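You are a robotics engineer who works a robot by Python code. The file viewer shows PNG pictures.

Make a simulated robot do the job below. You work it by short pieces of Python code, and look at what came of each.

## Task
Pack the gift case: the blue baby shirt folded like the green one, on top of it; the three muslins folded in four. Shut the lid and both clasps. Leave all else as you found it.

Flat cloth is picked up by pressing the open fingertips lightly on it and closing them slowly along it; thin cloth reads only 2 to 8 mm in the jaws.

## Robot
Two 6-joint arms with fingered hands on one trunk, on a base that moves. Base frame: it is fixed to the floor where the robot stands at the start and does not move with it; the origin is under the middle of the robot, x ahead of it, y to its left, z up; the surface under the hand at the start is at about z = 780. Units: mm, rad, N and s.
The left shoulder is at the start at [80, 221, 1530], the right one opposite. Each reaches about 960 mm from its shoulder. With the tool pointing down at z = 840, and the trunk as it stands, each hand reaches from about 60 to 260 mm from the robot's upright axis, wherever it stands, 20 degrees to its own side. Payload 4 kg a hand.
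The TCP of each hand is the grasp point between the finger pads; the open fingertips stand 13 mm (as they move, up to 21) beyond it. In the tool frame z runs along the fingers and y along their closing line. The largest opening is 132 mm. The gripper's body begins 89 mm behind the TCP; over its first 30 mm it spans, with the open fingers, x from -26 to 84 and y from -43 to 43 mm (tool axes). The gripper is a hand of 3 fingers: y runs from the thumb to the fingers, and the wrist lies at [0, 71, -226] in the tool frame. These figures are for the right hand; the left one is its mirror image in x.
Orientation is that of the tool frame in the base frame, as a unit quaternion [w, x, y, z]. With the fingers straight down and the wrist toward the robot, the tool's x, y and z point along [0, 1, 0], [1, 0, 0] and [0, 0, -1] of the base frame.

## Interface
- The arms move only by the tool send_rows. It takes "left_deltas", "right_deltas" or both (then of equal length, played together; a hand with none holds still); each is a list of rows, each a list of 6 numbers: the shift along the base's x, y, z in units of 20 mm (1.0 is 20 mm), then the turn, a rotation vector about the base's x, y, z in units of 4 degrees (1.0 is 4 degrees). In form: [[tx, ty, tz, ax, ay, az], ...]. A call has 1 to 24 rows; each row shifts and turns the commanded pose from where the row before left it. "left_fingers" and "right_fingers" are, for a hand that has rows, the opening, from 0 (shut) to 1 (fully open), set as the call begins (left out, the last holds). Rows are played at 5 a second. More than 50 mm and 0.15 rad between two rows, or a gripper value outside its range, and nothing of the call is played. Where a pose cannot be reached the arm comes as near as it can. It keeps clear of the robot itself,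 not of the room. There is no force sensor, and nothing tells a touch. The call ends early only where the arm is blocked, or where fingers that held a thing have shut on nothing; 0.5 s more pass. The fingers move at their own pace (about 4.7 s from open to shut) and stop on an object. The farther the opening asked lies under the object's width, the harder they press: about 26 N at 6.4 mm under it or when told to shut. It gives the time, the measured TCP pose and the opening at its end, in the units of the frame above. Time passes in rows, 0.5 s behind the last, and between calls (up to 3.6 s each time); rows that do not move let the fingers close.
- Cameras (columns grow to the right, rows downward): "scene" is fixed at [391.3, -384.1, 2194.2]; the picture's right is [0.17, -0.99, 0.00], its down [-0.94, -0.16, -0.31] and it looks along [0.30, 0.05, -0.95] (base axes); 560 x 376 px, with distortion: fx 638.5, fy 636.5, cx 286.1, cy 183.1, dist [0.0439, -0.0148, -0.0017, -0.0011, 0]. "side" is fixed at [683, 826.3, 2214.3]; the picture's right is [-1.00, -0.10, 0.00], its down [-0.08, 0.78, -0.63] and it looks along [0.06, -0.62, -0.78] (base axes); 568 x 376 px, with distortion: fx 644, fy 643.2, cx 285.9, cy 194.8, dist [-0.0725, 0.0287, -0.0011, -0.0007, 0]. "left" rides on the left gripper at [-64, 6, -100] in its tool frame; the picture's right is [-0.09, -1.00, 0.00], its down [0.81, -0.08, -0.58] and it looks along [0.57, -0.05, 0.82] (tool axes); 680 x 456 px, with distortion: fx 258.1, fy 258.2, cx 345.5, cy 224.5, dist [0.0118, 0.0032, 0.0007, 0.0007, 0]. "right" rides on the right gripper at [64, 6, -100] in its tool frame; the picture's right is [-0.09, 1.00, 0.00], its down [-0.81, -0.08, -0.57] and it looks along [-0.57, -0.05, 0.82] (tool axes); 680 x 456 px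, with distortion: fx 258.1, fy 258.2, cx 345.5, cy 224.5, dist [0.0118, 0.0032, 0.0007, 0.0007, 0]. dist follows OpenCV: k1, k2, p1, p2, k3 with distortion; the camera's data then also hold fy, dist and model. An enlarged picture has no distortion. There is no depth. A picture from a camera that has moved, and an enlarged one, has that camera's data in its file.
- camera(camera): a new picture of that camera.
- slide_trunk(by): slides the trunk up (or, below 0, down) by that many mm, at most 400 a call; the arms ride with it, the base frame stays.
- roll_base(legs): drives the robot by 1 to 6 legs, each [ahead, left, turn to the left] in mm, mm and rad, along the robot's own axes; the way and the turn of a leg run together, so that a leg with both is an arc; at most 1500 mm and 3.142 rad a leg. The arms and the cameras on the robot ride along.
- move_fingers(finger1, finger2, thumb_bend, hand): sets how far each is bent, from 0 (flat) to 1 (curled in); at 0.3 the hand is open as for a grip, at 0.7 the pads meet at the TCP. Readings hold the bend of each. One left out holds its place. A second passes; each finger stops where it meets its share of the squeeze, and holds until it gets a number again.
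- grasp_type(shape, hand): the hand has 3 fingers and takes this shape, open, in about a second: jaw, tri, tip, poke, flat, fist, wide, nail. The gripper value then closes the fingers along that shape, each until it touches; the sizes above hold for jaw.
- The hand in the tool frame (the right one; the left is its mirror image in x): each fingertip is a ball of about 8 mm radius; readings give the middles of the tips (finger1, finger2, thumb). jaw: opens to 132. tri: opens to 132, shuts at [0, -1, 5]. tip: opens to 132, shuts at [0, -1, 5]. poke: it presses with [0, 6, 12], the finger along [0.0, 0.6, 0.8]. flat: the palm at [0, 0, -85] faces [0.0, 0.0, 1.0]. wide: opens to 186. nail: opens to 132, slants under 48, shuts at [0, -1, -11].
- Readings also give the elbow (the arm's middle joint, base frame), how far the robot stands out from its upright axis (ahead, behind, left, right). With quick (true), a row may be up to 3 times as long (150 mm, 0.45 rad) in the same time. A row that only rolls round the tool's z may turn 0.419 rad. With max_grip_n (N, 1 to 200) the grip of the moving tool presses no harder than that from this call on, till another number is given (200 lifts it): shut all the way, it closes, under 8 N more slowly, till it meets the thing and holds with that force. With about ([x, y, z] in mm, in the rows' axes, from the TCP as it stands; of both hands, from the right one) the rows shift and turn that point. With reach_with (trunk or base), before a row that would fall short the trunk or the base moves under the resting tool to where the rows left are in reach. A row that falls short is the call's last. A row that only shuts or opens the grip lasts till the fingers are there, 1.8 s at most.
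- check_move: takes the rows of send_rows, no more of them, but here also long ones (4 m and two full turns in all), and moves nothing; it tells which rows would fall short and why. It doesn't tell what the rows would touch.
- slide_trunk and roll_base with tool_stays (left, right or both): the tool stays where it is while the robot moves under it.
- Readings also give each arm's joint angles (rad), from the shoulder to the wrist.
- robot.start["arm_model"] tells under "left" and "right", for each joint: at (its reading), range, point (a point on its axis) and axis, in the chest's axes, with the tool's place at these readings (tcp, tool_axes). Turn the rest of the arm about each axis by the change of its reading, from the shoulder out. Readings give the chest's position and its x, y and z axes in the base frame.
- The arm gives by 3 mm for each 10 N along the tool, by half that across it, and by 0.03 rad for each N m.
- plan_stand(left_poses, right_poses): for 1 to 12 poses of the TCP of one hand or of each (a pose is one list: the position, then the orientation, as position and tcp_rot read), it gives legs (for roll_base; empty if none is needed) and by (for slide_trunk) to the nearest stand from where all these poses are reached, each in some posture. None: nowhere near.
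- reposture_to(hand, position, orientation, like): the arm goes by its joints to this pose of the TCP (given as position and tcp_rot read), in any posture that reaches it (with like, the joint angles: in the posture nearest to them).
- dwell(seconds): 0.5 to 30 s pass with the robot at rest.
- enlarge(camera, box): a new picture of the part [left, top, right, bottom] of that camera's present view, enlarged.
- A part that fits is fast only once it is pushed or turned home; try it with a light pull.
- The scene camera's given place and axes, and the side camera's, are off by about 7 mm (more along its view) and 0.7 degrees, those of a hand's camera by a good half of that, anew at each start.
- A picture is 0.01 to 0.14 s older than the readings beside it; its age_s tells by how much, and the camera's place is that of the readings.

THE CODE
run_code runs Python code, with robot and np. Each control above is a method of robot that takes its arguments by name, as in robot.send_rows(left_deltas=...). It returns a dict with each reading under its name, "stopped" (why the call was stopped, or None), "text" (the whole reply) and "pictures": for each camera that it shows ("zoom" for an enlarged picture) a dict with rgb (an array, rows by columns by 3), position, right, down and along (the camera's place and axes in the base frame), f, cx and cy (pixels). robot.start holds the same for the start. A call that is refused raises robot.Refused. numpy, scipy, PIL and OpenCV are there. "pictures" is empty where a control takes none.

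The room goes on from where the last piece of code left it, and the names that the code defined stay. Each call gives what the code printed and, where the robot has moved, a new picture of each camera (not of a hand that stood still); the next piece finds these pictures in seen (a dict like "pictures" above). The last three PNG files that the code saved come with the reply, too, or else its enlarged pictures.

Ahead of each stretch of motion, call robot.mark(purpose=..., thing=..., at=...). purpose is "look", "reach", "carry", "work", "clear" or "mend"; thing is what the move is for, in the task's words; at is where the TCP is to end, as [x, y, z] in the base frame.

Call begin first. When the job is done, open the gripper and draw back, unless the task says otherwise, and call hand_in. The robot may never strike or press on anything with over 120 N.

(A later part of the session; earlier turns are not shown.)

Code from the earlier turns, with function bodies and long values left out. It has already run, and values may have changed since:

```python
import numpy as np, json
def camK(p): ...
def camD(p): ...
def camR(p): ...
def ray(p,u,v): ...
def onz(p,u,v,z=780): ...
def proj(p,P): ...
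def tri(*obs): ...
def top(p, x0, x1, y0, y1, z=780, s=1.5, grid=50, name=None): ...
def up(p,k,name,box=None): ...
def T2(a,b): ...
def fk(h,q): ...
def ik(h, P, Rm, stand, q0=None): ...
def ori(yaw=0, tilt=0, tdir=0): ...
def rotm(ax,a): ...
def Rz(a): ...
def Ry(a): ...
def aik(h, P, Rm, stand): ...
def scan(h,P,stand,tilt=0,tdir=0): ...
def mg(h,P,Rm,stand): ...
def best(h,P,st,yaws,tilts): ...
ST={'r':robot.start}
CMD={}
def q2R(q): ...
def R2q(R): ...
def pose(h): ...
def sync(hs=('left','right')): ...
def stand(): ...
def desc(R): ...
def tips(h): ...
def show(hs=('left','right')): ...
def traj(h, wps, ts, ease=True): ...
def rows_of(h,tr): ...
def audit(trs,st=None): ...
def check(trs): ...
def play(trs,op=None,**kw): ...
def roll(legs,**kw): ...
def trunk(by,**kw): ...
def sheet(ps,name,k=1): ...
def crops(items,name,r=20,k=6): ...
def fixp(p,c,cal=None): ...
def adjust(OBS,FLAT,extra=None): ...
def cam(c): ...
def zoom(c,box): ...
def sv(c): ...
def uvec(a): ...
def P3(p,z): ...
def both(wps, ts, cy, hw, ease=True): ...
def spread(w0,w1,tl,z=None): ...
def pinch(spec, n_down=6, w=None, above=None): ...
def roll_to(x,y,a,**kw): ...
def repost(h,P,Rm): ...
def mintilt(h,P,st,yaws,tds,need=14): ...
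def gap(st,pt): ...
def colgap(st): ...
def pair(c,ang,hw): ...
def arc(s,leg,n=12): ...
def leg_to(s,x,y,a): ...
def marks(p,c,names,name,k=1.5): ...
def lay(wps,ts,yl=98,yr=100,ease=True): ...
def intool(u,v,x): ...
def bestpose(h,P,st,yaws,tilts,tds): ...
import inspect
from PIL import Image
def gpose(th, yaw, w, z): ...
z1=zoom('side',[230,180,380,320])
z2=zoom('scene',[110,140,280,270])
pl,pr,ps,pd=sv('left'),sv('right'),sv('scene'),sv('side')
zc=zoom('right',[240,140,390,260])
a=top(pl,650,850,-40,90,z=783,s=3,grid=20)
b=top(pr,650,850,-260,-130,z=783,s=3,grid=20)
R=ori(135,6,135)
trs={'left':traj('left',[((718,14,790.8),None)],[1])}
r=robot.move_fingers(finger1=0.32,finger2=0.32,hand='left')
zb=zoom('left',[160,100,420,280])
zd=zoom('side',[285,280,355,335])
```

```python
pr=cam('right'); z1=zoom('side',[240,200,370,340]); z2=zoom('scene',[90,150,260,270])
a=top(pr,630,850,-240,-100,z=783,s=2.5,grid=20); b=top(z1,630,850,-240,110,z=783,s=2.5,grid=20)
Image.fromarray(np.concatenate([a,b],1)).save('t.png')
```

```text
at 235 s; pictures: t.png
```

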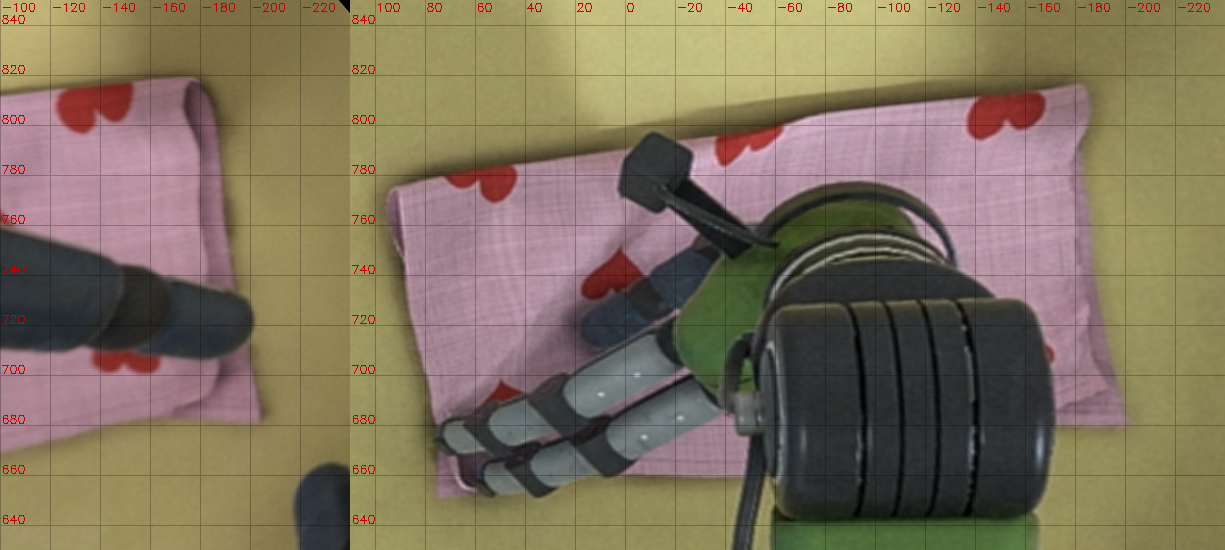

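```python
yr,yl=-127,128
gr=gpose((701,-163.5),yr,38,792.3)
gl=np.array([793,-157,792.3])-uvec(yl)*(36/2+8.5)
Rr,Rl=ori(yr,2.5,yr+180),ori(yl,5,yl); print(gl,gr)
trs={'left':traj('left',[((718,14,818),None),((765,-60,850),ori(132,5,130)),(gl+[0,0,45],Rl)],[2,6,12]),
     'right':traj('right',[(gr+[0,-10,50],Rr),(gr+[0,0,45],Rr)],[8,12])}
audit(trs); r=check(trs)
if 'every row is in reach' in r['text']:
    robot.mark(purpose='reach',thing='pink muslin',at=[float(v) for v in gl])
    play({h:t[:2] for h,t in trs.items()}); play({h:t[2:] for h,t in trs.items()},op={'left':36,'right':38}); show()
    z1=zoom('side',[240,200,370,340]); z2=zoom('scene',[90,150,260,270]); zd=zoom('side',[295,295,345,335]); sheet([z1,zd],'z.png')
```

```text
[ 809.3150291  -177.88228497  792.3       ] [ 684.45008686 -185.46247653  792.3       ]
left rows 12 max step 32.4 mm 0.015 rad min margin 0.50 at row 3 min slack 117 [ 0.09  0.19  0.    1.72  0.46 -1.51  2.3 ]
right rows 12 max step 10.5 mm 0.020 rad min margin 0.25 at row 0 min slack 203 [-0.39  0.16  0.    1.78  0.26 -1.28  2.75]
every row is in reach
left fingertips at the last pose, as now bent (base frame): [[776.0, -116.0, 838.0], [757.0, -131.0, 837.0], [811.0, -180.0, 837.0]]
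right fingertips at the last pose, as now bent (base frame): [[679.0, -213.0, 830.0], [660.0, -198.0, 830.0], [701.0, -165.0, 834.0]]
t 239.0 stopped None stand [ 1.7950e+02 -2.3790e+02  8.0000e-03  1.3519e+03]
left [ 809.3 -178.9  837.1] err [-0.  -1.  -0.2] (128.0, 5.1, 127) open 35.2 bend [0.59, 0.59, 0.59] tips [[-12.2, 25.1, 5.6], [12.3, 25.9, 4.9], [0.4, -27.1, 3.9]] tipz [833.8 834.5 830.8] q [-0.237, 0.426, 0.0, 1.382, 0.375, -1.323, 2.466]
right [ 684.8 -185.4  836.4] err [ 0.3  0.1 -0.9] (-127.0, 2.5, 53) open 37.8 bend [0.59, 0.58, 0.59] tips [[11.9, 27.8, 5.0], [-12.9, 27.8, 5.2], [-0.2, -29.0, 4.4]] tipz [830.2 830.  833.3] q [-0.504, 0.143, 0.0, 1.754, 0.295, -1.211, 2.719]
at 239 s; pictures: scene, right, left, side, z.png
```

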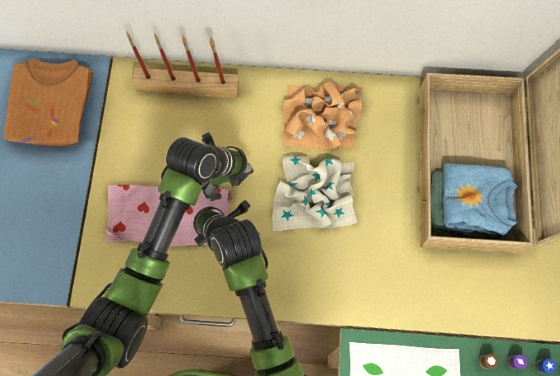

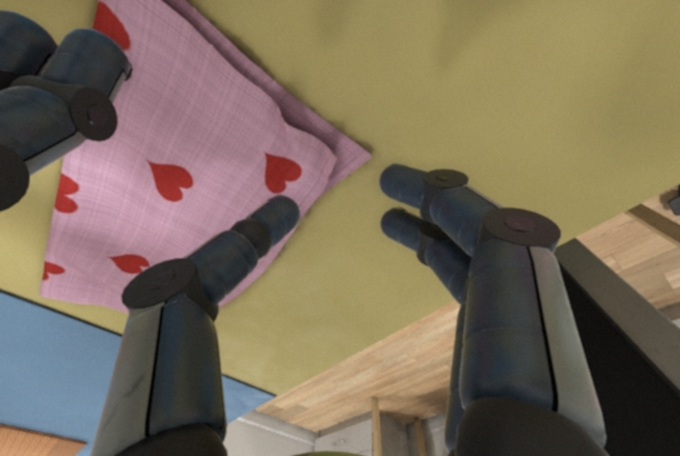

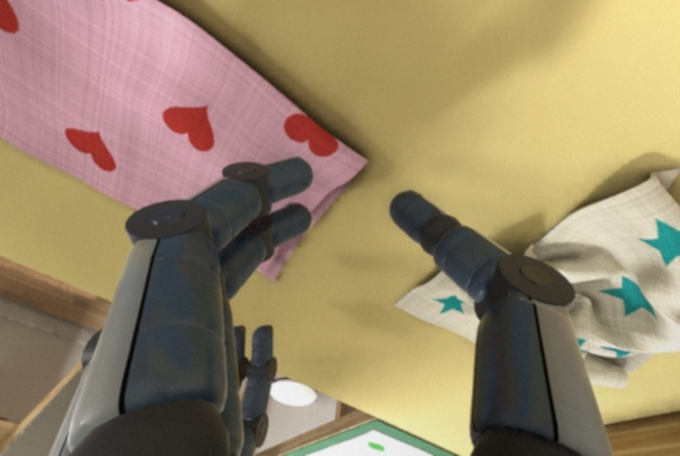

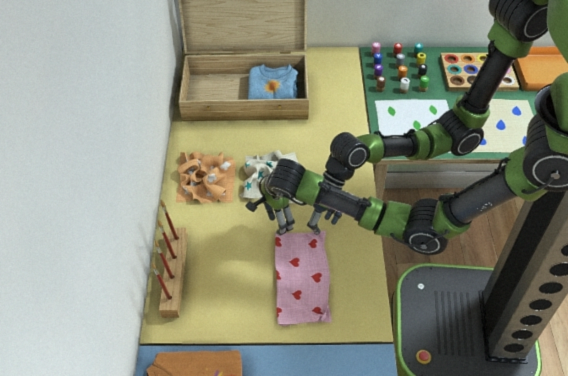

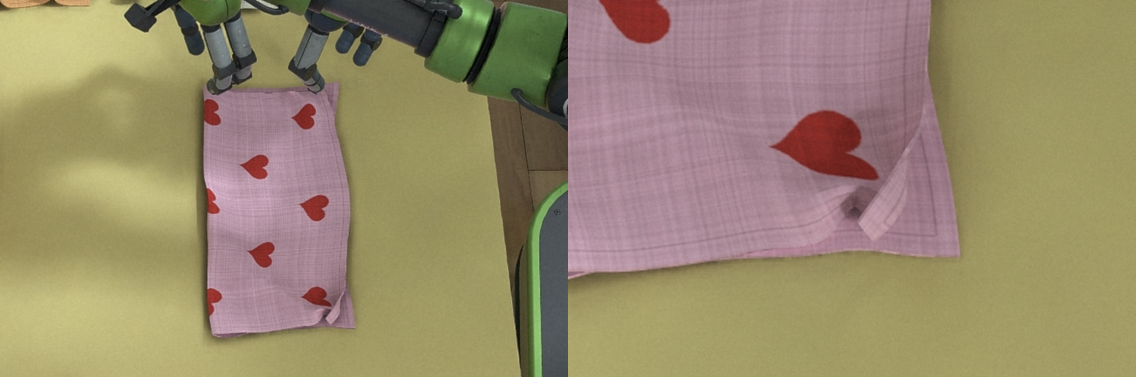

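```python
pl,pr=sv('left'),sv('right')
zd=zoom('side',[305,305,340,330]); ze=zoom('scene',[98,222,135,248]); sheet([zd,ze],'z.png',k=1.3)
print(onz(pr,373,155,781),onz(pl,368,162,787),onz(pl,274,280,781))
print(tri((zd,(0+0)+330,250),(ze,200,200)))
```

```text
[ 680.51863405 -204.14105436  781.        ] [ 816.69505892 -182.35306403  787.        ] [ 679.52196197 -204.4102168   781.        ]
(array([665.1,  66.4, 767.3]), [2.1, 2.1])
at 239 s; pictures: z.png
```

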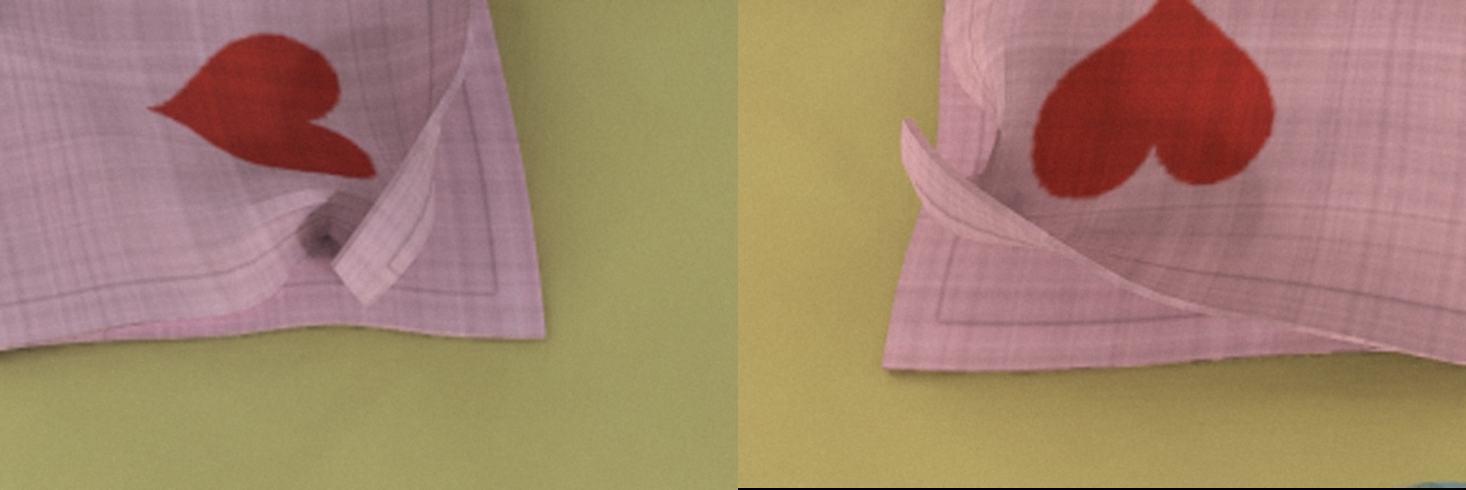

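```python
pinch({'left':(gl,Rl,uvec(yl)*13),'right':(gr,Rr,-uvec(yr)*14)},n_down=5,w={'left':36,'right':38})
robot.mark(purpose='work',thing='pink muslin',at=[float(CMD['left'][0][0]),-215.,830.])
dv=uvec(-84)*50+[0,0,32]
trs={h:traj(h,[(CMD[h][0]+[0,-4,14],None),(CMD[h][0]+dv,None)],[2,7]) for h in ('left','right')}
audit(trs); play(trs); show()
zl=zoom('left',[230,120,470,280]); zr=zoom('right',[230,120,470,280]); sheet([zl,zr],'z.png')
z1=zoom('side',[240,190,370,330]); top(z1,630,870,-260,110,z=783,s=2.2,grid=20,name='t.png')
```

```text
left rows 5 max step 17.9 mm 0.000 rad min margin 0.56 at row 0 min slack 94 [-0.24  0.43  0.    1.34  0.39 -1.28  2.45]
right rows 5 max step 17.9 mm 0.000 rad min margin 0.30 at row 0 min slack 176 [-0.5   0.13  0.    1.72  0.3  -1.17  2.71]
t 240.3 stopped None stand [ 1.7950e+02 -2.3790e+02  8.0000e-03  1.3522e+03]
left [ 810.4 -180.3  796.1] err [ 1.1 -2.4  3.8] (128.0, 4.5, 125) open 35.5 bend [0.59, 0.59, 0.59] tips [[-12.2, 25.1, 5.6], [12.3, 25.9, 4.9], [-0.1, -26.6, 3.6]] tipz [792.5 793.2 790.4] q [-0.236, 0.421, 0.0, 1.267, 0.396, -1.204, 2.414]
right [ 684.8 -185.4  795.1] err [0.3 0.1 2.8] (-127.0, 2.5, 50) open 38.4 bend [0.59, 0.59, 0.59] tips [[11.9, 27.8, 5.0], [-12.9, 27.8, 5.2], [-0.2, -29.0, 4.4]] tipz [788.9 788.7 792. ] q [-0.504, 0.129, 0.0, 1.646, 0.311, -1.098, 2.679]
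t 242.7 stopped None stand [ 1.794e+02 -2.379e+02  8.000e-03  1.352e+03]
left [ 800.9 -168.9  794.8] err [-0.4 -1.3  2.5] (127.8, 5.0, 128) open 0.0 bend [0.74, 0.73, 0.73] tips [[-11.9, -3.1, 3.8], [12.4, 1.4, 3.7], [-0.2, -1.3, 1.6]] tipz [790.7 791.2 793.1] q [-0.222, 0.391, 0.0, 1.309, 0.398, -1.232, 2.407]
right [ 694.1 -174.   795.1] err [1.2 0.3 2.8] (-127.1, 2.9, 48) open 0.0 bend [0.71, 0.72, 0.69] tips [[12.0, 4.3, 6.3], [-12.0, 2.0, 5.2], [0.1, -10.9, 3.9]] tipz [788.6 789.8 791.7] q [-0.517, 0.162, 0.0, 1.606, 0.305, -1.079, 2.686]
left rows 7 max step 14.6 mm 0.000 rad min margin 0.49 at row 6 min slack 104 [-0.31  0.45  0.    1.3   0.35 -1.24  2.51]
right rows 7 max step 14.6 mm 0.000 rad min margin 0.31 at row 1 min slack 169 [-0.51  0.16  0.    1.64  0.31 -1.11  2.69]
t 244.7 stopped None stand [ 1.7950e+02 -2.3790e+02  8.0000e-03  1.3519e+03]
left [ 806.8 -218.6  824.9] err [ 0.3 -1.2  0.6] (128.0, 5.1, 127) open 0.0 bend [0.74, 0.73, 0.73] tips [[-11.9, -3.1, 3.8], [12.3, -1.2, 4.4], [0.1, -1.7, 0.3]] tipz [820.9 820.4 824.5] q [-0.311, 0.445, 0.0, 1.316, 0.346, -1.253, 2.519]
right [ 698.9 -223.9  824. ] err [ 0.8  0.1 -0.3] (-127.0, 2.6, 54) open 0.0 bend [0.72, 0.72, 0.74] tips [[12.2, 1.9, 4.9], [-12.7, 1.9, 3.6], [-0.1, -7.1, 1.7]] tipz [819.  820.3 822.6] q [-0.408, 0.124, 0.0, 1.74, 0.363, -1.21, 2.615]
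at 245 s; pictures: scene, right, left, side, z.png, t.png
```

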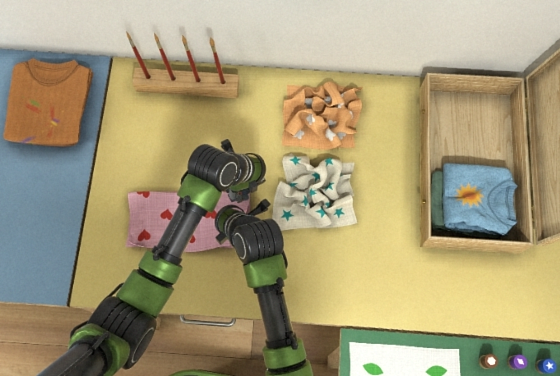

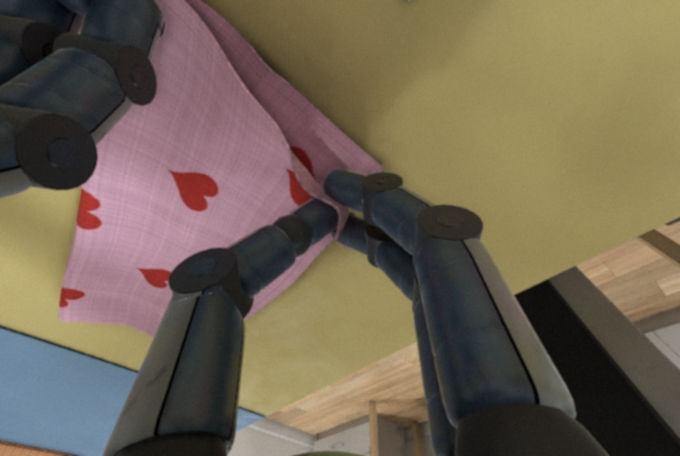

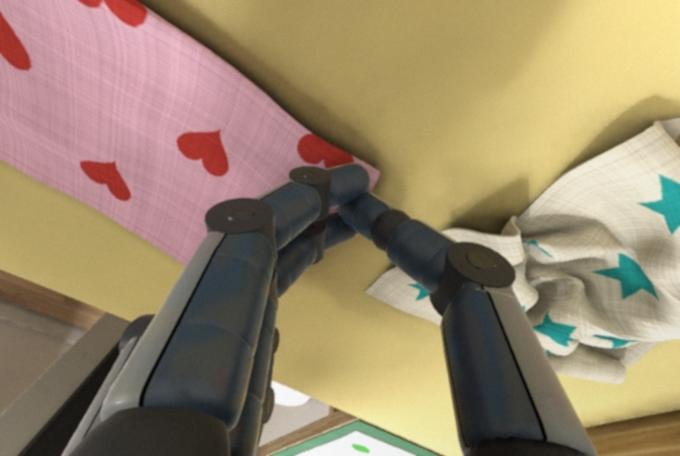

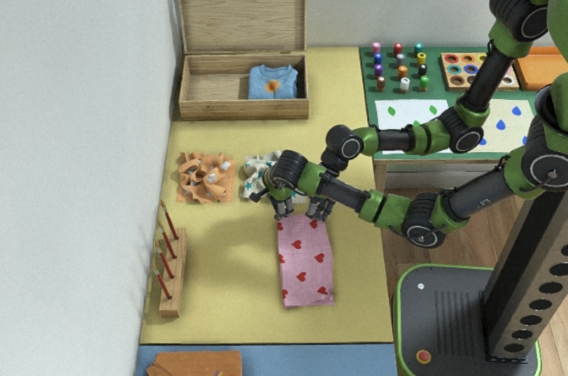

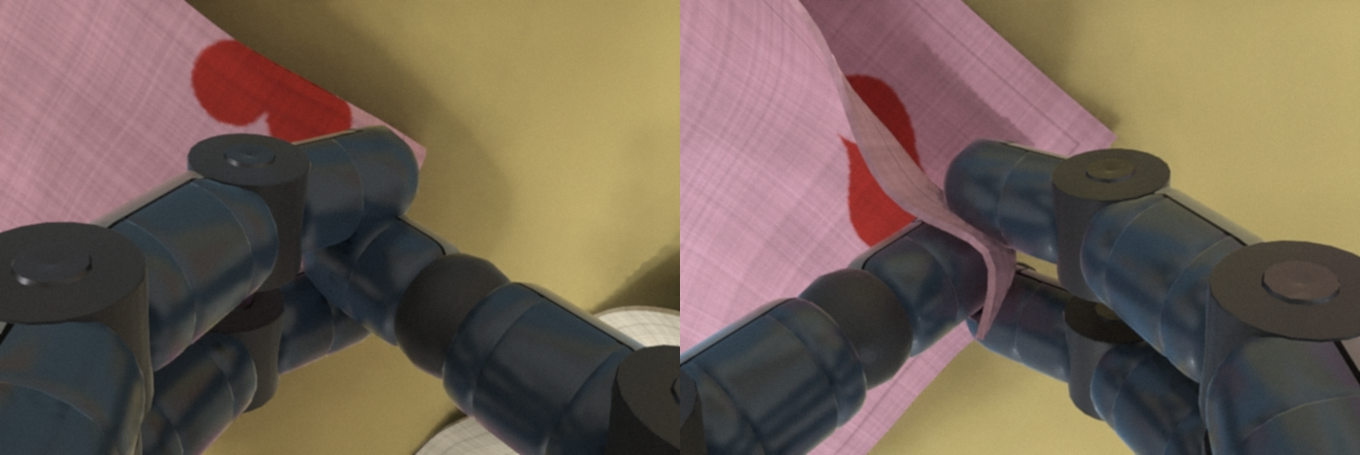

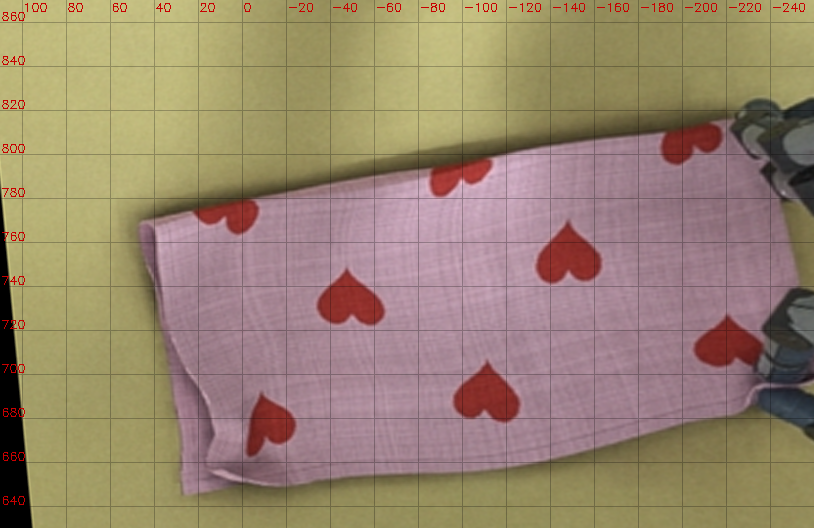

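```python
pl,pr=sv('left'),sv('right')
print('bottom near-right',onz(pr,383,168,781),'far-right',onz(pl,379,175,787), 'thumb',tips('right'))
a=top(pr,630,850,-280,-100,z=783,s=2.5,grid=20); z2=zoom('scene',[110,165,270,275]); b=top(z2,630,850,-280,80,z=783,s=2.5,grid=20)
Image.fromarray(np.concatenate([a,b],1)).save('t.png')
st=stand()
for cz in (1352,1280,1220,1150):
    s=st.copy(); s[3]=cz
    print(cz,[(tl,mg('right',np.array([1000,-700,805.]),ori(-175,tl,0),s),mg('right',np.array([1120,-690,925.]),ori(-175,tl,0),s)) for tl in (20,30,40,50)])
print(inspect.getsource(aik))
```

```text
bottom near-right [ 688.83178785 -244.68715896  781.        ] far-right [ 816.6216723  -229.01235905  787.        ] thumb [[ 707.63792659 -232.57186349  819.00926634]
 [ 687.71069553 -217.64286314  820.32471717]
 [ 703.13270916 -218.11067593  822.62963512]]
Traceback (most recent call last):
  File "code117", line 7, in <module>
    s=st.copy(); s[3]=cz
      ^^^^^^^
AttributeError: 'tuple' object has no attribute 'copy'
at 246 s; pictures: t.png
```

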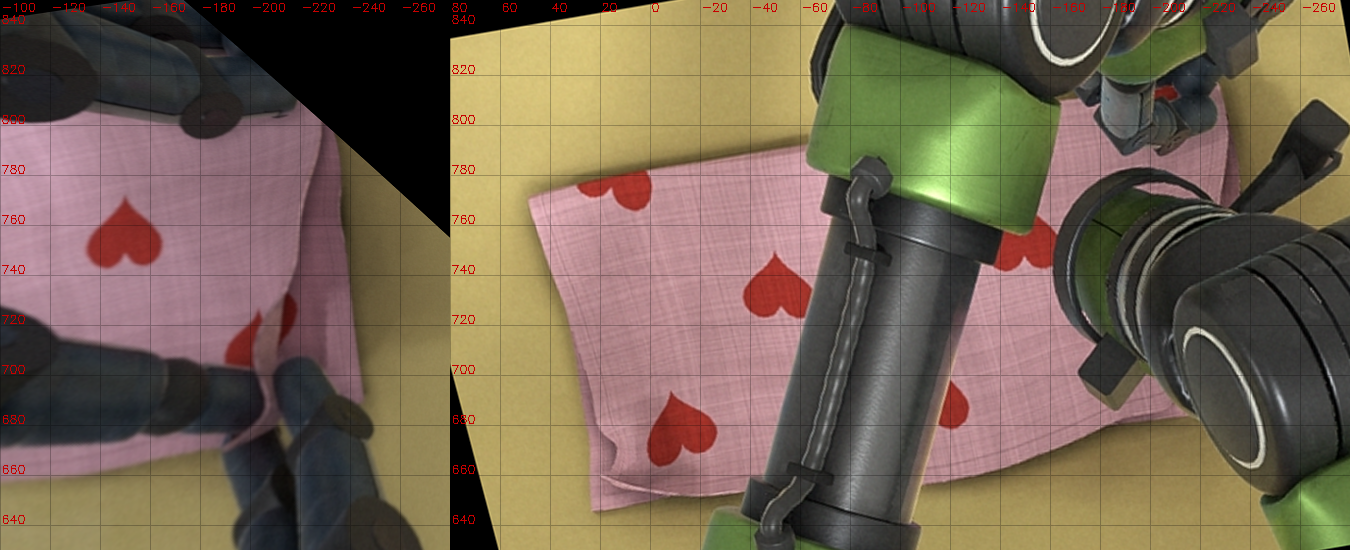

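```python
show()
st=list(stand())
for cz in (1352,1280,1220,1150):
    s=list(st); s[3]=cz
    print(cz,[(tl,mg('right',np.array([1000,-700,805.]),ori(-175,tl,0),tuple(s)),mg('right',np.array([1120,-690,925.]),ori(-175,tl,0),tuple(s))) for tl in (20,30,40,50)])
```

```text
t 244.7 stopped None stand [ 1.7950e+02 -2.3790e+02  8.0000e-03  1.3519e+03]
left [ 806.8 -218.6  824.9] err [ 0.3 -1.2  0.6] (128.0, 5.1, 127) open 0.0 bend [0.74, 0.73, 0.73] tips [[-11.9, -3.1, 3.8], [12.3, -1.2, 4.4], [0.1, -1.7, 0.3]] tipz [820.9 820.4 824.5] q [-0.311, 0.445, 0.0, 1.316, 0.346, -1.253, 2.519]
right [ 698.9 -223.9  824. ] err [ 0.8  0.1 -0.3] (-127.0, 2.6, 54) open 0.0 bend [0.72, 0.72, 0.74] tips [[12.2, 1.9, 4.9], [-12.7, 1.9, 3.6], [-0.1, -7.1, 1.7]] tipz [819.  820.3 822.6] q [-0.408, 0.124, 0.0, 1.74, 0.363, -1.21, 2.615]
1352 [(20, '-1.00/ -17', '-1.00/ -69'), (30, '-1.00/  -7', '-1.00/ -51'), (40, '-1.00/  -6', '-1.00/ -41'), (50, '-1.00/ -14', '-1.00/ -40')]
1280 [(20, ' 0.59/  15', '-1.00/ -51'), (30, ' 0.74/  29', '-1.00/ -29'), (40, ' 0.79/  33', '-1.00/ -16'), (50, ' 0.74/  28', '-1.00/ -11')]
1220 [(20, ' 0.58/  38', '-1.00/ -40'), (30, ' 0.74/  54', '-1.00/ -16'), (40, ' 1.01/  61', ' 0.25/   0'), (50, ' 1.00/  60', ' 0.48/   8')]
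1150 [(20, ' 0.46/  58', '-1.00/ -33'), (30, ' 0.56/  77', '-1.00/  -6'), (40, ' 0.74/  89', ' 0.56/  14'), (50, ' 1.05/  91', ' 0.71/  25')]
at 246 s; pictures: none, as the robot has not moved
```

```python
robot.mark(purpose='mend',thing='pink muslin',at=[698,-229,800])
tl=traj('left',[((806,-205,865),None),((780,-40,900),ori(132)),((730,130,900),ori(135))],[3,9,16])
tr=traj('right',[((698,-229,800),None)],[4],ease=False)
trs={'left':tl[:4],'right':tr}; audit(trs); play(trs)
Rc=ori(-81)
tr=traj('right',[((694,-235,801),None),((694,-235,835),None),((715,-150,858),ori(-98)),((727,-99,850),Rc)],[4,7,12,16],ease=False)
trs={'left':tl[4:]+[tl[-1]]*4,'right':tr}; audit(trs); r=check(trs)
if 'every row is in reach' in r['text']:
    robot.mark(purpose='reach',thing='pink muslin',at=[727,-99,850])
    play(trs,op={'right':46,'left':30}); show()
    z1=zoom('side',[240,190,370,330]); z2=zoom('scene',[110,165,270,275])
    a=top(z1,620,860,-280,90,z=783,s=2.2,grid=20); b=top(z2,620,860,-280,90,z=783,s=2.2,grid=20); Image.fromarray(np.concatenate([a,b],1)).save('t.png')
```

```text
left rows 4 max step 16.5 mm 0.014 rad min margin 0.47 at row 2 min slack 108 [-0.29  0.45  0.    1.4   0.35 -1.35  2.53]
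right rows 4 max step 6.2 mm 0.000 rad min margin 0.40 at row 0 min slack 186 [-0.4   0.12  0.    1.72  0.37 -1.19  2.6 ]
left rows 16 max step 37.2 mm 0.020 rad min margin 0.29 at row 11 min slack 147 [ 0.43  0.28  0.    1.76  0.66 -1.72  2.13]
right rows 16 max step 23.2 mm 0.102 rad min margin 0.39 at row 6 min slack 99 [-0.38  0.11  0.    1.79  0.37 -1.24  2.61]
every row is in reach
left fingertips at the last pose, as now bent (base frame): [[736.0, 141.0, 896.0], [720.0, 123.0, 895.0], [735.0, 125.0, 898.0]]
right fingertips at the last pose, as now bent (base frame): [[740.0, -99.0, 844.0], [716.0, -103.0, 845.0], [726.0, -92.0, 847.0]]
t 252.0 stopped None stand [ 1.7950e+02 -2.3790e+02  8.0000e-03  1.3519e+03]
left [730.6 129.5 899.9] err [ 0.6 -0.5 -0.1] (134.9, 0.2, 67) open 29.8 bend [0.61, 0.61, 0.61] tips [[-12.6, 22.7, 6.0], [11.9, 23.1, 4.4], [-0.2, -24.1, 4.3]] tipz [894.  895.5 895.6] q [0.429, 0.281, 0.0, 1.773, 0.654, -1.728, 2.136]
right [727.6 -98.9 848.7] err [ 0.6  0.1 -1.3] (-81.3, 0.2, 4) open 46.4 bend [0.56, 0.56, 0.56] tips [[11.6, 30.6, 5.1], [-12.3, 31.6, 5.3], [0.8, -31.5, 3.3]] tipz [843.7 843.4 845.4] q [-0.543, 0.497, 0.0, 1.288, 0.637, -1.489, 2.004]
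at 252 s; pictures: scene, right, left, side, t.png
```

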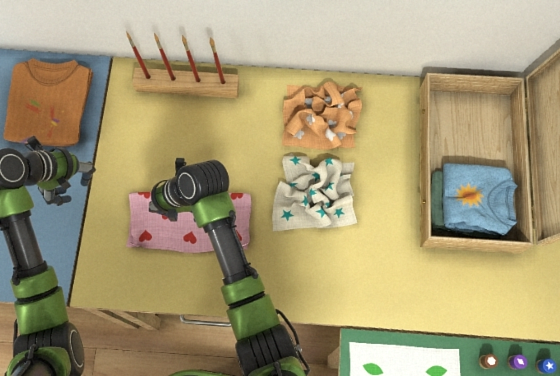

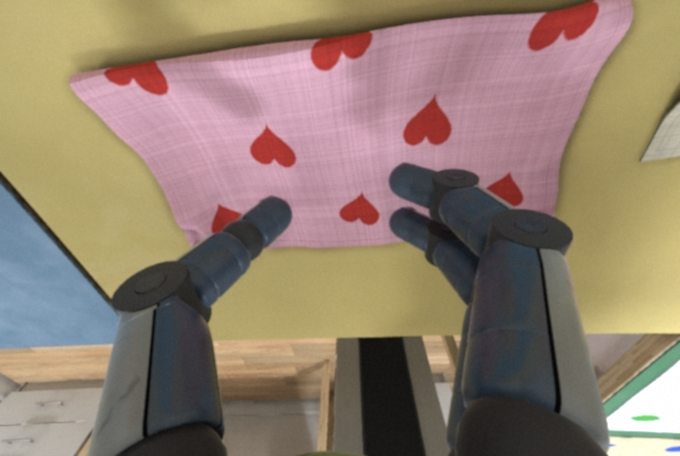

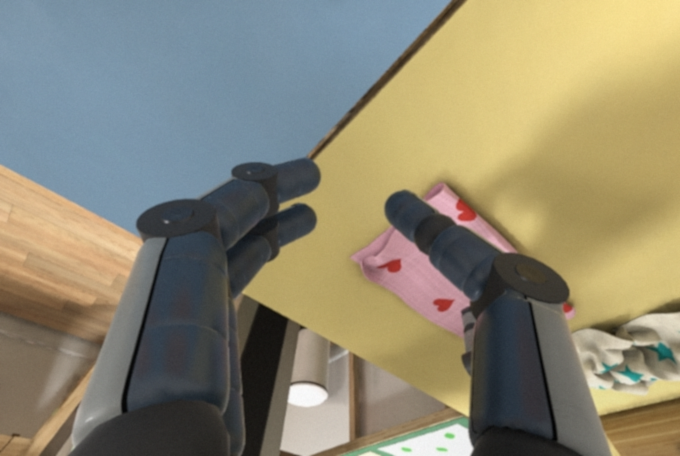

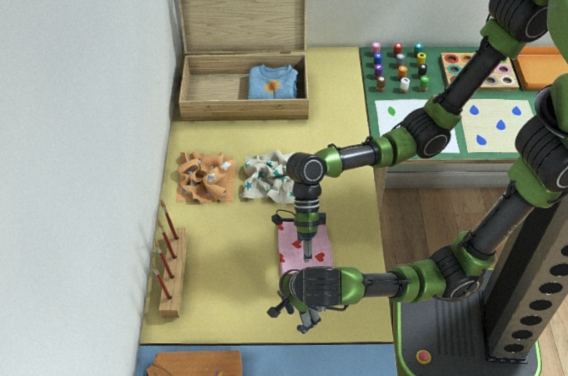

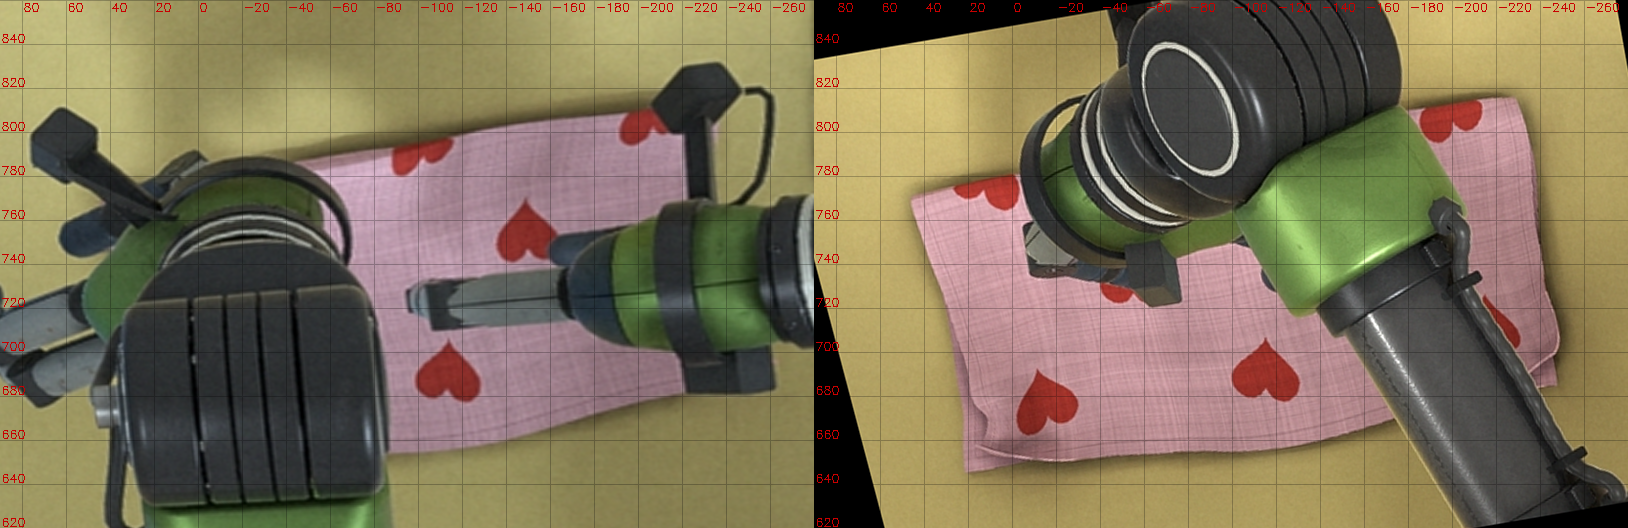

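```python
g=np.array([728,-103,793.])
pinch({'right':(g,Rc,np.zeros(3))},n_down=5,w={'right':46})
robot.mark(purpose='work',thing='pink muslin',at=[728,-103,860])
trs={'right':traj('right',[((728,-103,860),None)],[7])}; play(trs); show(['right'])
zl=zoom('left',[340,170,600,350]); z2=zoom('scene',[110,165,270,275]); z1=zoom('side',[250,190,360,300]); sheet([zl,z2,z1],'z.png')
```

```text
right rows 5 max step 24.7 mm 0.000 rad min margin 0.56 at row 0 min slack 73 [-0.53  0.49  0.    1.23  0.65 -1.45  1.97]
t 253.3 stopped None stand [ 1.7950e+02 -2.3790e+02  8.0000e-03  1.3521e+03]
right [ 729.  -102.9  795.3] err [1.  0.1 2.3] (-81.3, 0.4, -14) open 46.7 bend [0.56, 0.56, 0.56] tips [[11.6, 30.6, 5.1], [-12.3, 31.6, 5.3], [0.8, -31.5, 3.3]] tipz [790.3 790.  791.9] q [-0.534, 0.494, 0.0, 1.134, 0.649, -1.368, 1.904]
t 258.3 stopped None stand [ 1.7950e+02 -2.3790e+02  8.0000e-03  1.3519e+03]
right [ 730.2 -102.8  794.3] err [2.2 0.2 1.3] (-81.3, 0.4, 23) open 3.8 bend [0.72, 0.72, 0.68] tips [[12.0, 4.3, 4.0], [-12.1, 3.9, 4.3], [-0.2, -10.3, 1.6]] tipz [790.4 789.9 792.7] q [-0.534, 0.494, 0.0, 1.134, 0.653, -1.365, 1.901]
t 260.2 stopped None stand [ 1.7950e+02 -2.3790e+02  8.0000e-03  1.3519e+03]
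right [ 729.1 -102.6  859.4] err [ 1.1  0.4 -0.6] (-81.3, 0.2, 4) open 2.9 bend [0.72, 0.72, 0.68] tips [[12.0, 4.3, 4.0], [-12.4, 3.5, 4.9], [0.3, -9.6, 1.4]] tipz [855.4 854.5 858. ] q [-0.536, 0.499, 0.0, 1.316, 0.637, -1.517, 2.018]
at 260 s; pictures: scene, right, side, z.png
```

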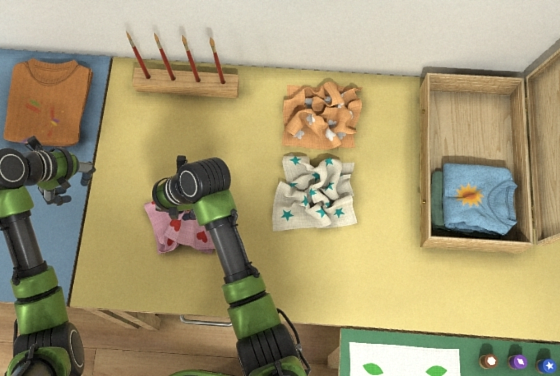

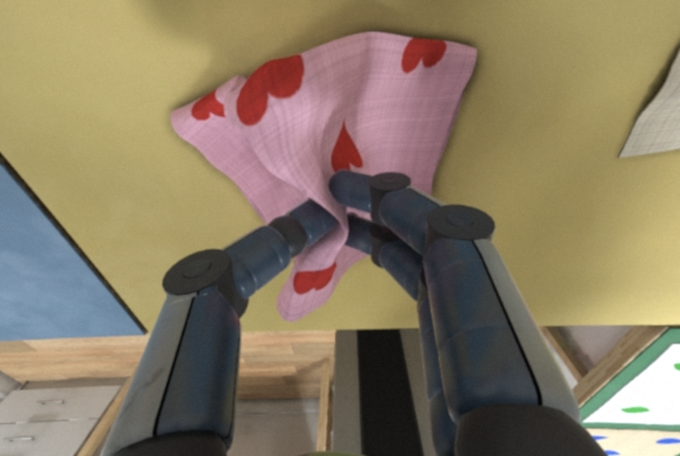

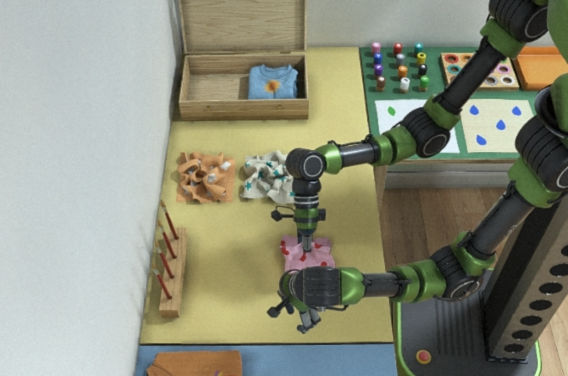

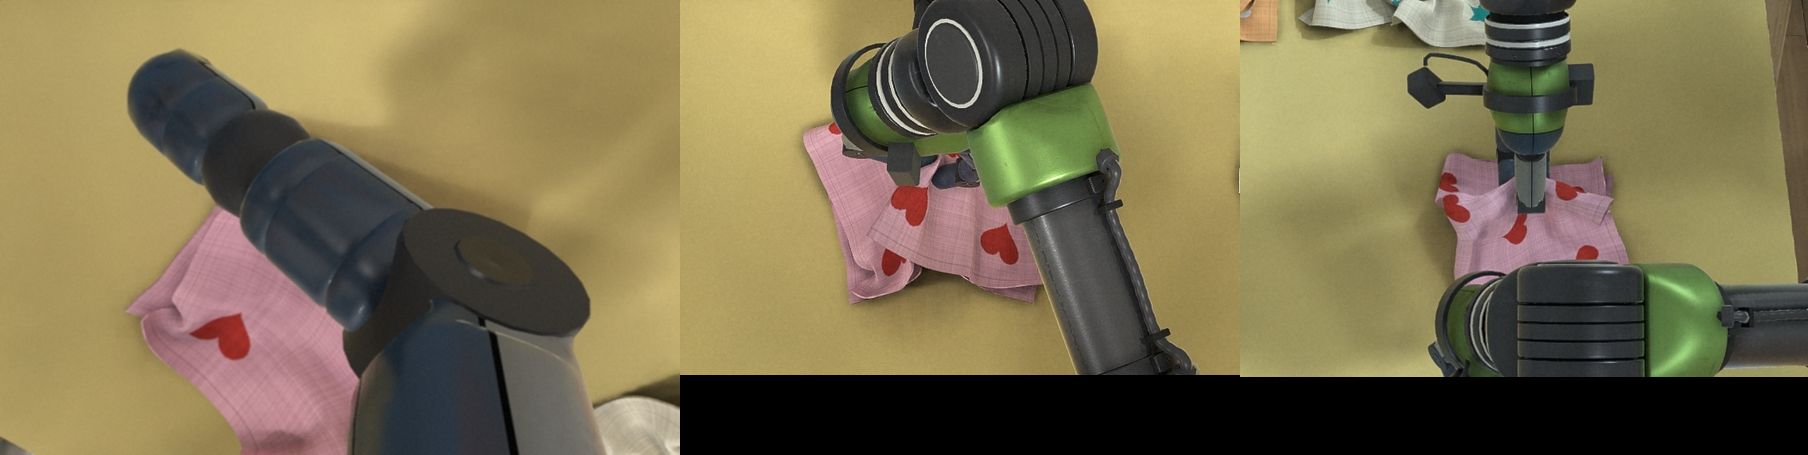

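```python
robot.mark(purpose='work',thing='pink muslin',at=[760,-230,990])
trs={'right':traj('right',[((730,-110,935),ori(-84)),((760,-230,990),ori(-112,8,0))],[5,12])}; audit(trs); play(trs); show(['right'])
zl=zoom('left',[420,170,680,350]); z2=zoom('scene',[190,150,310,250]); z1=zoom('side',[260,150,350,240]); sheet([z2,z1],'z.png',k=1.3)
```

```text
right rows 12 max step 28.4 mm 0.079 rad min margin 0.36 at row 4 min slack 109 [-0.52  0.53  0.    1.47  0.63 -1.65  2.16]
t 263.1 stopped None stand [ 1.7950e+02 -2.3790e+02  8.0000e-03  1.3519e+03]
right [ 760.6 -230.1  989.4] err [ 0.6 -0.1 -0.6] (-112.1, 7.7, 0) open 2.9 bend [0.72, 0.72, 0.68] tips [[12.0, 4.3, 4.0], [-12.4, 3.5, 4.9], [0.3, -9.6, 1.4]] tipz [986.7 982.8 988.5] q [-0.347, 0.401, 0.0, 1.862, 0.459, -1.627, 2.438]
at 263 s; pictures: scene, right, side, z.png
```

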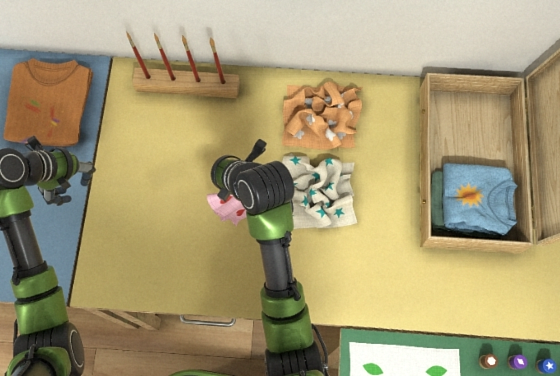

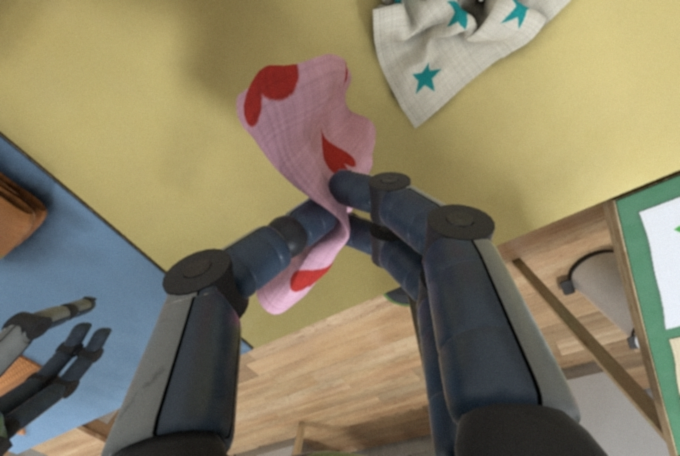

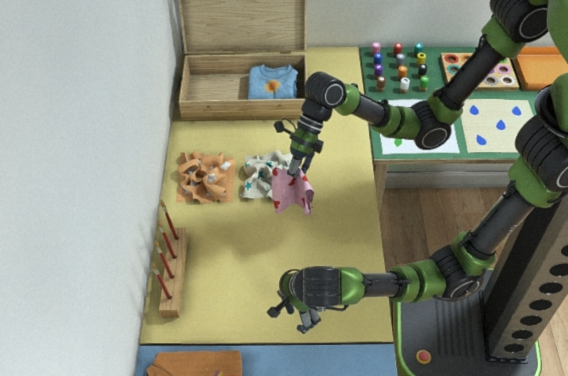

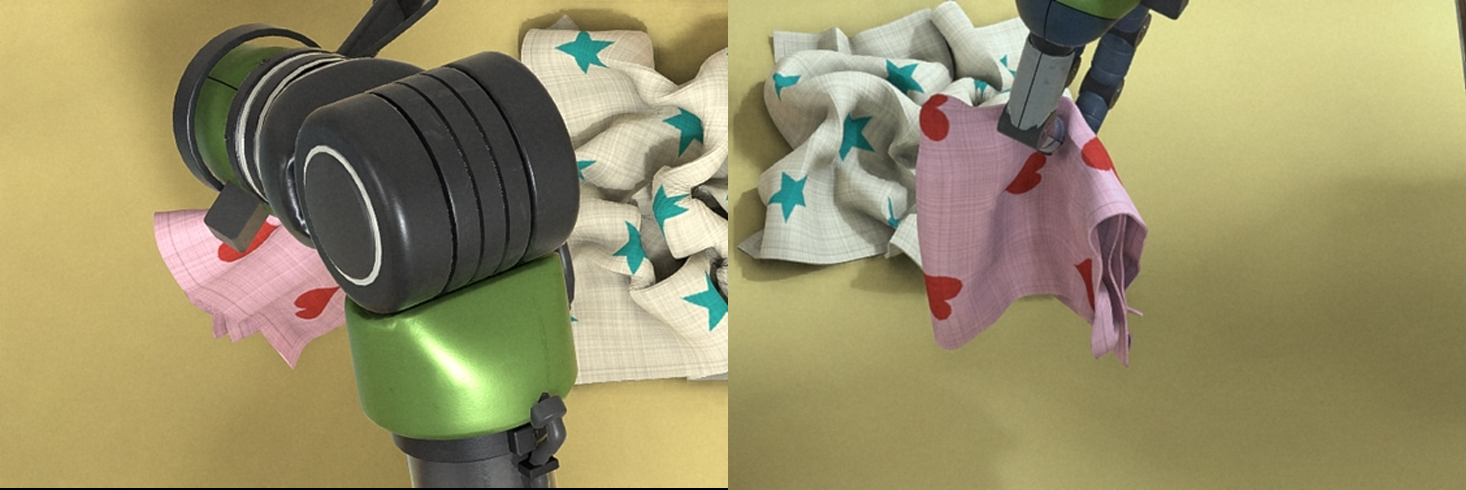

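```python
st=list(stand()); st[3]=1225; st=tuple(st)
tr=traj('right',[((850,-420,1030),ori(-140,22,0)),((960,-620,1035),ori(-163,34,3)),((1030,-712,985),ori(-175,42,5))],[7,14,20])
audit({'right':tr},st)
print(mg('left',*CMD['left'],st), [mg('right',np.array(p,float),ori(-175,t,5),st) for p,t in (((1075,-708,905),42),((1060,-708,880),42),((1020,-712,835),35),((1020,-712,820),25))])
zc=zoom('scene',[400,50,560,260]); zs=zoom('side',[160,20,330,130]); sheet([zc,zs],'z.png',k=1.5)
```

```text
right rows 20 max step 37.4 mm 0.082 rad min margin 0.13 at row 0 min slack 82 [-0.32  0.62  0.    1.96  0.48 -1.88  2.58]
 0.03/ 246 [' 0.71/  25', ' 0.76/  31', ' 0.87/  43', ' 0.71/  25']
at 265 s; pictures: z.png
```

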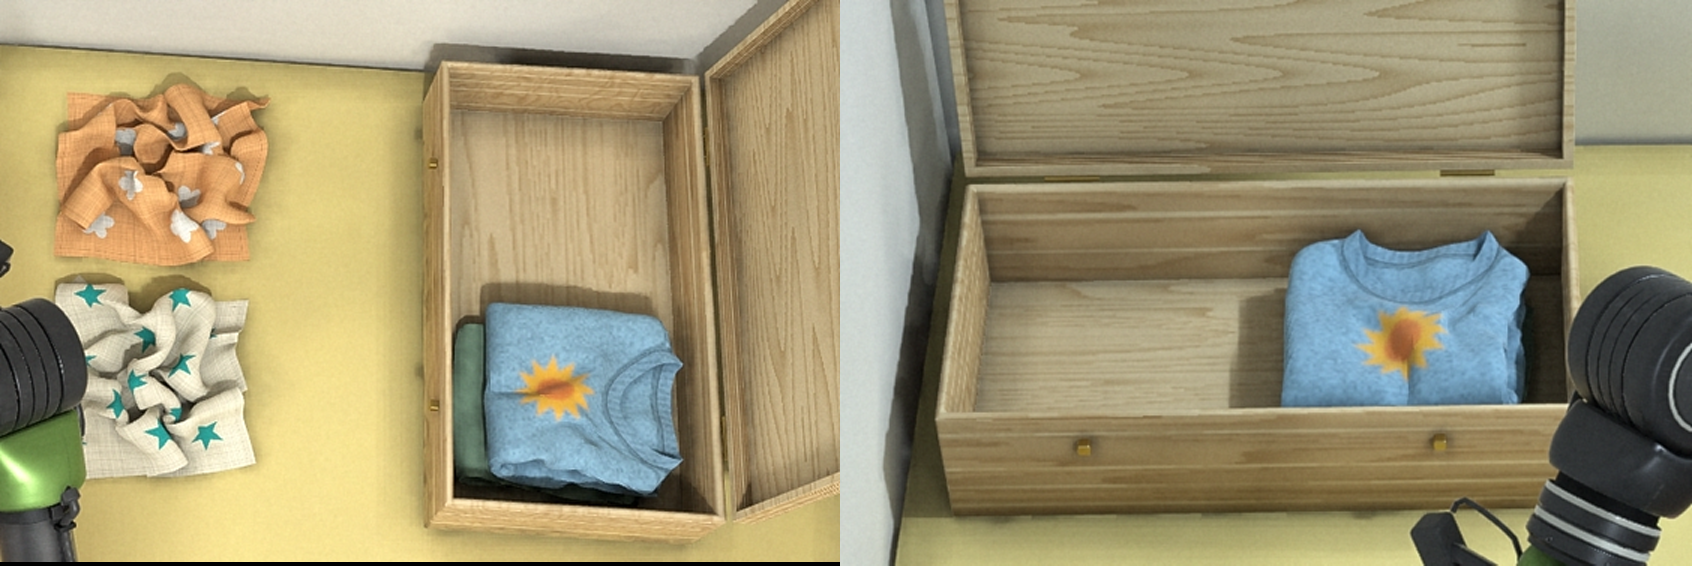

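```python
pr=sv('right'); sL=onz(pr,417,127,781); print(sL)
tr=traj('right',[((850,-420,1030),ori(-140,22,0)),((955,-620,1050),ori(-163,34,3)),((1035,-710,1045),ori(-175,42,5))],[7,14,20])
tl=traj('left',[((730,90,925),None),((735,-120,985),ori(135,3,0)),((sL[0]+8,sL[1]-8,1000),ori(135))],[5,13,20])
trs={'left':tl,'right':tr}; audit(trs); r=check(trs)
st=list(stand()); st[3]=1235; print(mg('left',np.array([sL[0],sL[1],793]),ori(135),tuple(st)))
if 'every row is in reach' in r['text']:
    robot.mark(purpose='carry',thing='pink muslin',at=[1035,-710,1045])
    play(trs); show()
    zc=zoom('scene',[410,50,560,200]); zs=zoom('side',[160,0,310,130]); sheet([zc,zs],'z.png',k=1.4)
```

```text
[ 738.78686955 -298.76454066  781.        ]
left rows 20 max step 33.7 mm 0.008 rad min margin 0.08 at row 19 min slack 205 [-0.51  0.49  0.    1.76  0.18 -1.57  2.92]
right rows 20 max step 37.1 mm 0.082 rad min margin 0.40 at row 0 min slack 63 [-0.32  0.39  0.    1.88  0.46 -1.61  2.44]
every row is in reach
left fingertips at the last pose, as now bent (base frame): [[740.0, -283.0, 994.0], [723.0, -300.0, 995.0], [764.0, -325.0, 996.0]]
right fingertips at the last pose, as now bent (base frame): [[1036.0, -722.0, 1039.0], [1035.0, -698.0, 1040.0], [1043.0, -709.0, 1049.0]]
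 0.12/ 186
t 270.5 stopped None stand [ 1.7950e+02 -2.3790e+02  8.0000e-03  1.3519e+03]
left [ 747.2 -308.1  999.8] err [ 0.4 -1.3 -0.2] (135.0, 0.1, -67) open 29.8 bend [0.61, 0.61, 0.61] tips [[-12.6, 22.7, 6.0], [11.9, 23.1, 4.4], [-0.2, -24.1, 4.3]] tipz [993.7 995.4 995.5] q [-0.508, 0.485, 0.0, 1.778, 0.178, -1.578, 2.929]
right [1035.6 -709.8 1044.6] err [ 0.6  0.2 -0.4] (-175.1, 41.9, 5) open 2.6 bend [0.72, 0.72, 0.68] tips [[12.0, 4.3, 4.0], [-12.4, 3.5, 4.9], [0.3, -9.6, 1.4]] tipz [1038.8 1038.6 1050. ] q [0.443, 0.775, 0.0, 1.075, 0.932, -0.667, 2.243]
at 271 s; pictures: scene, right, left, side, z.png
```

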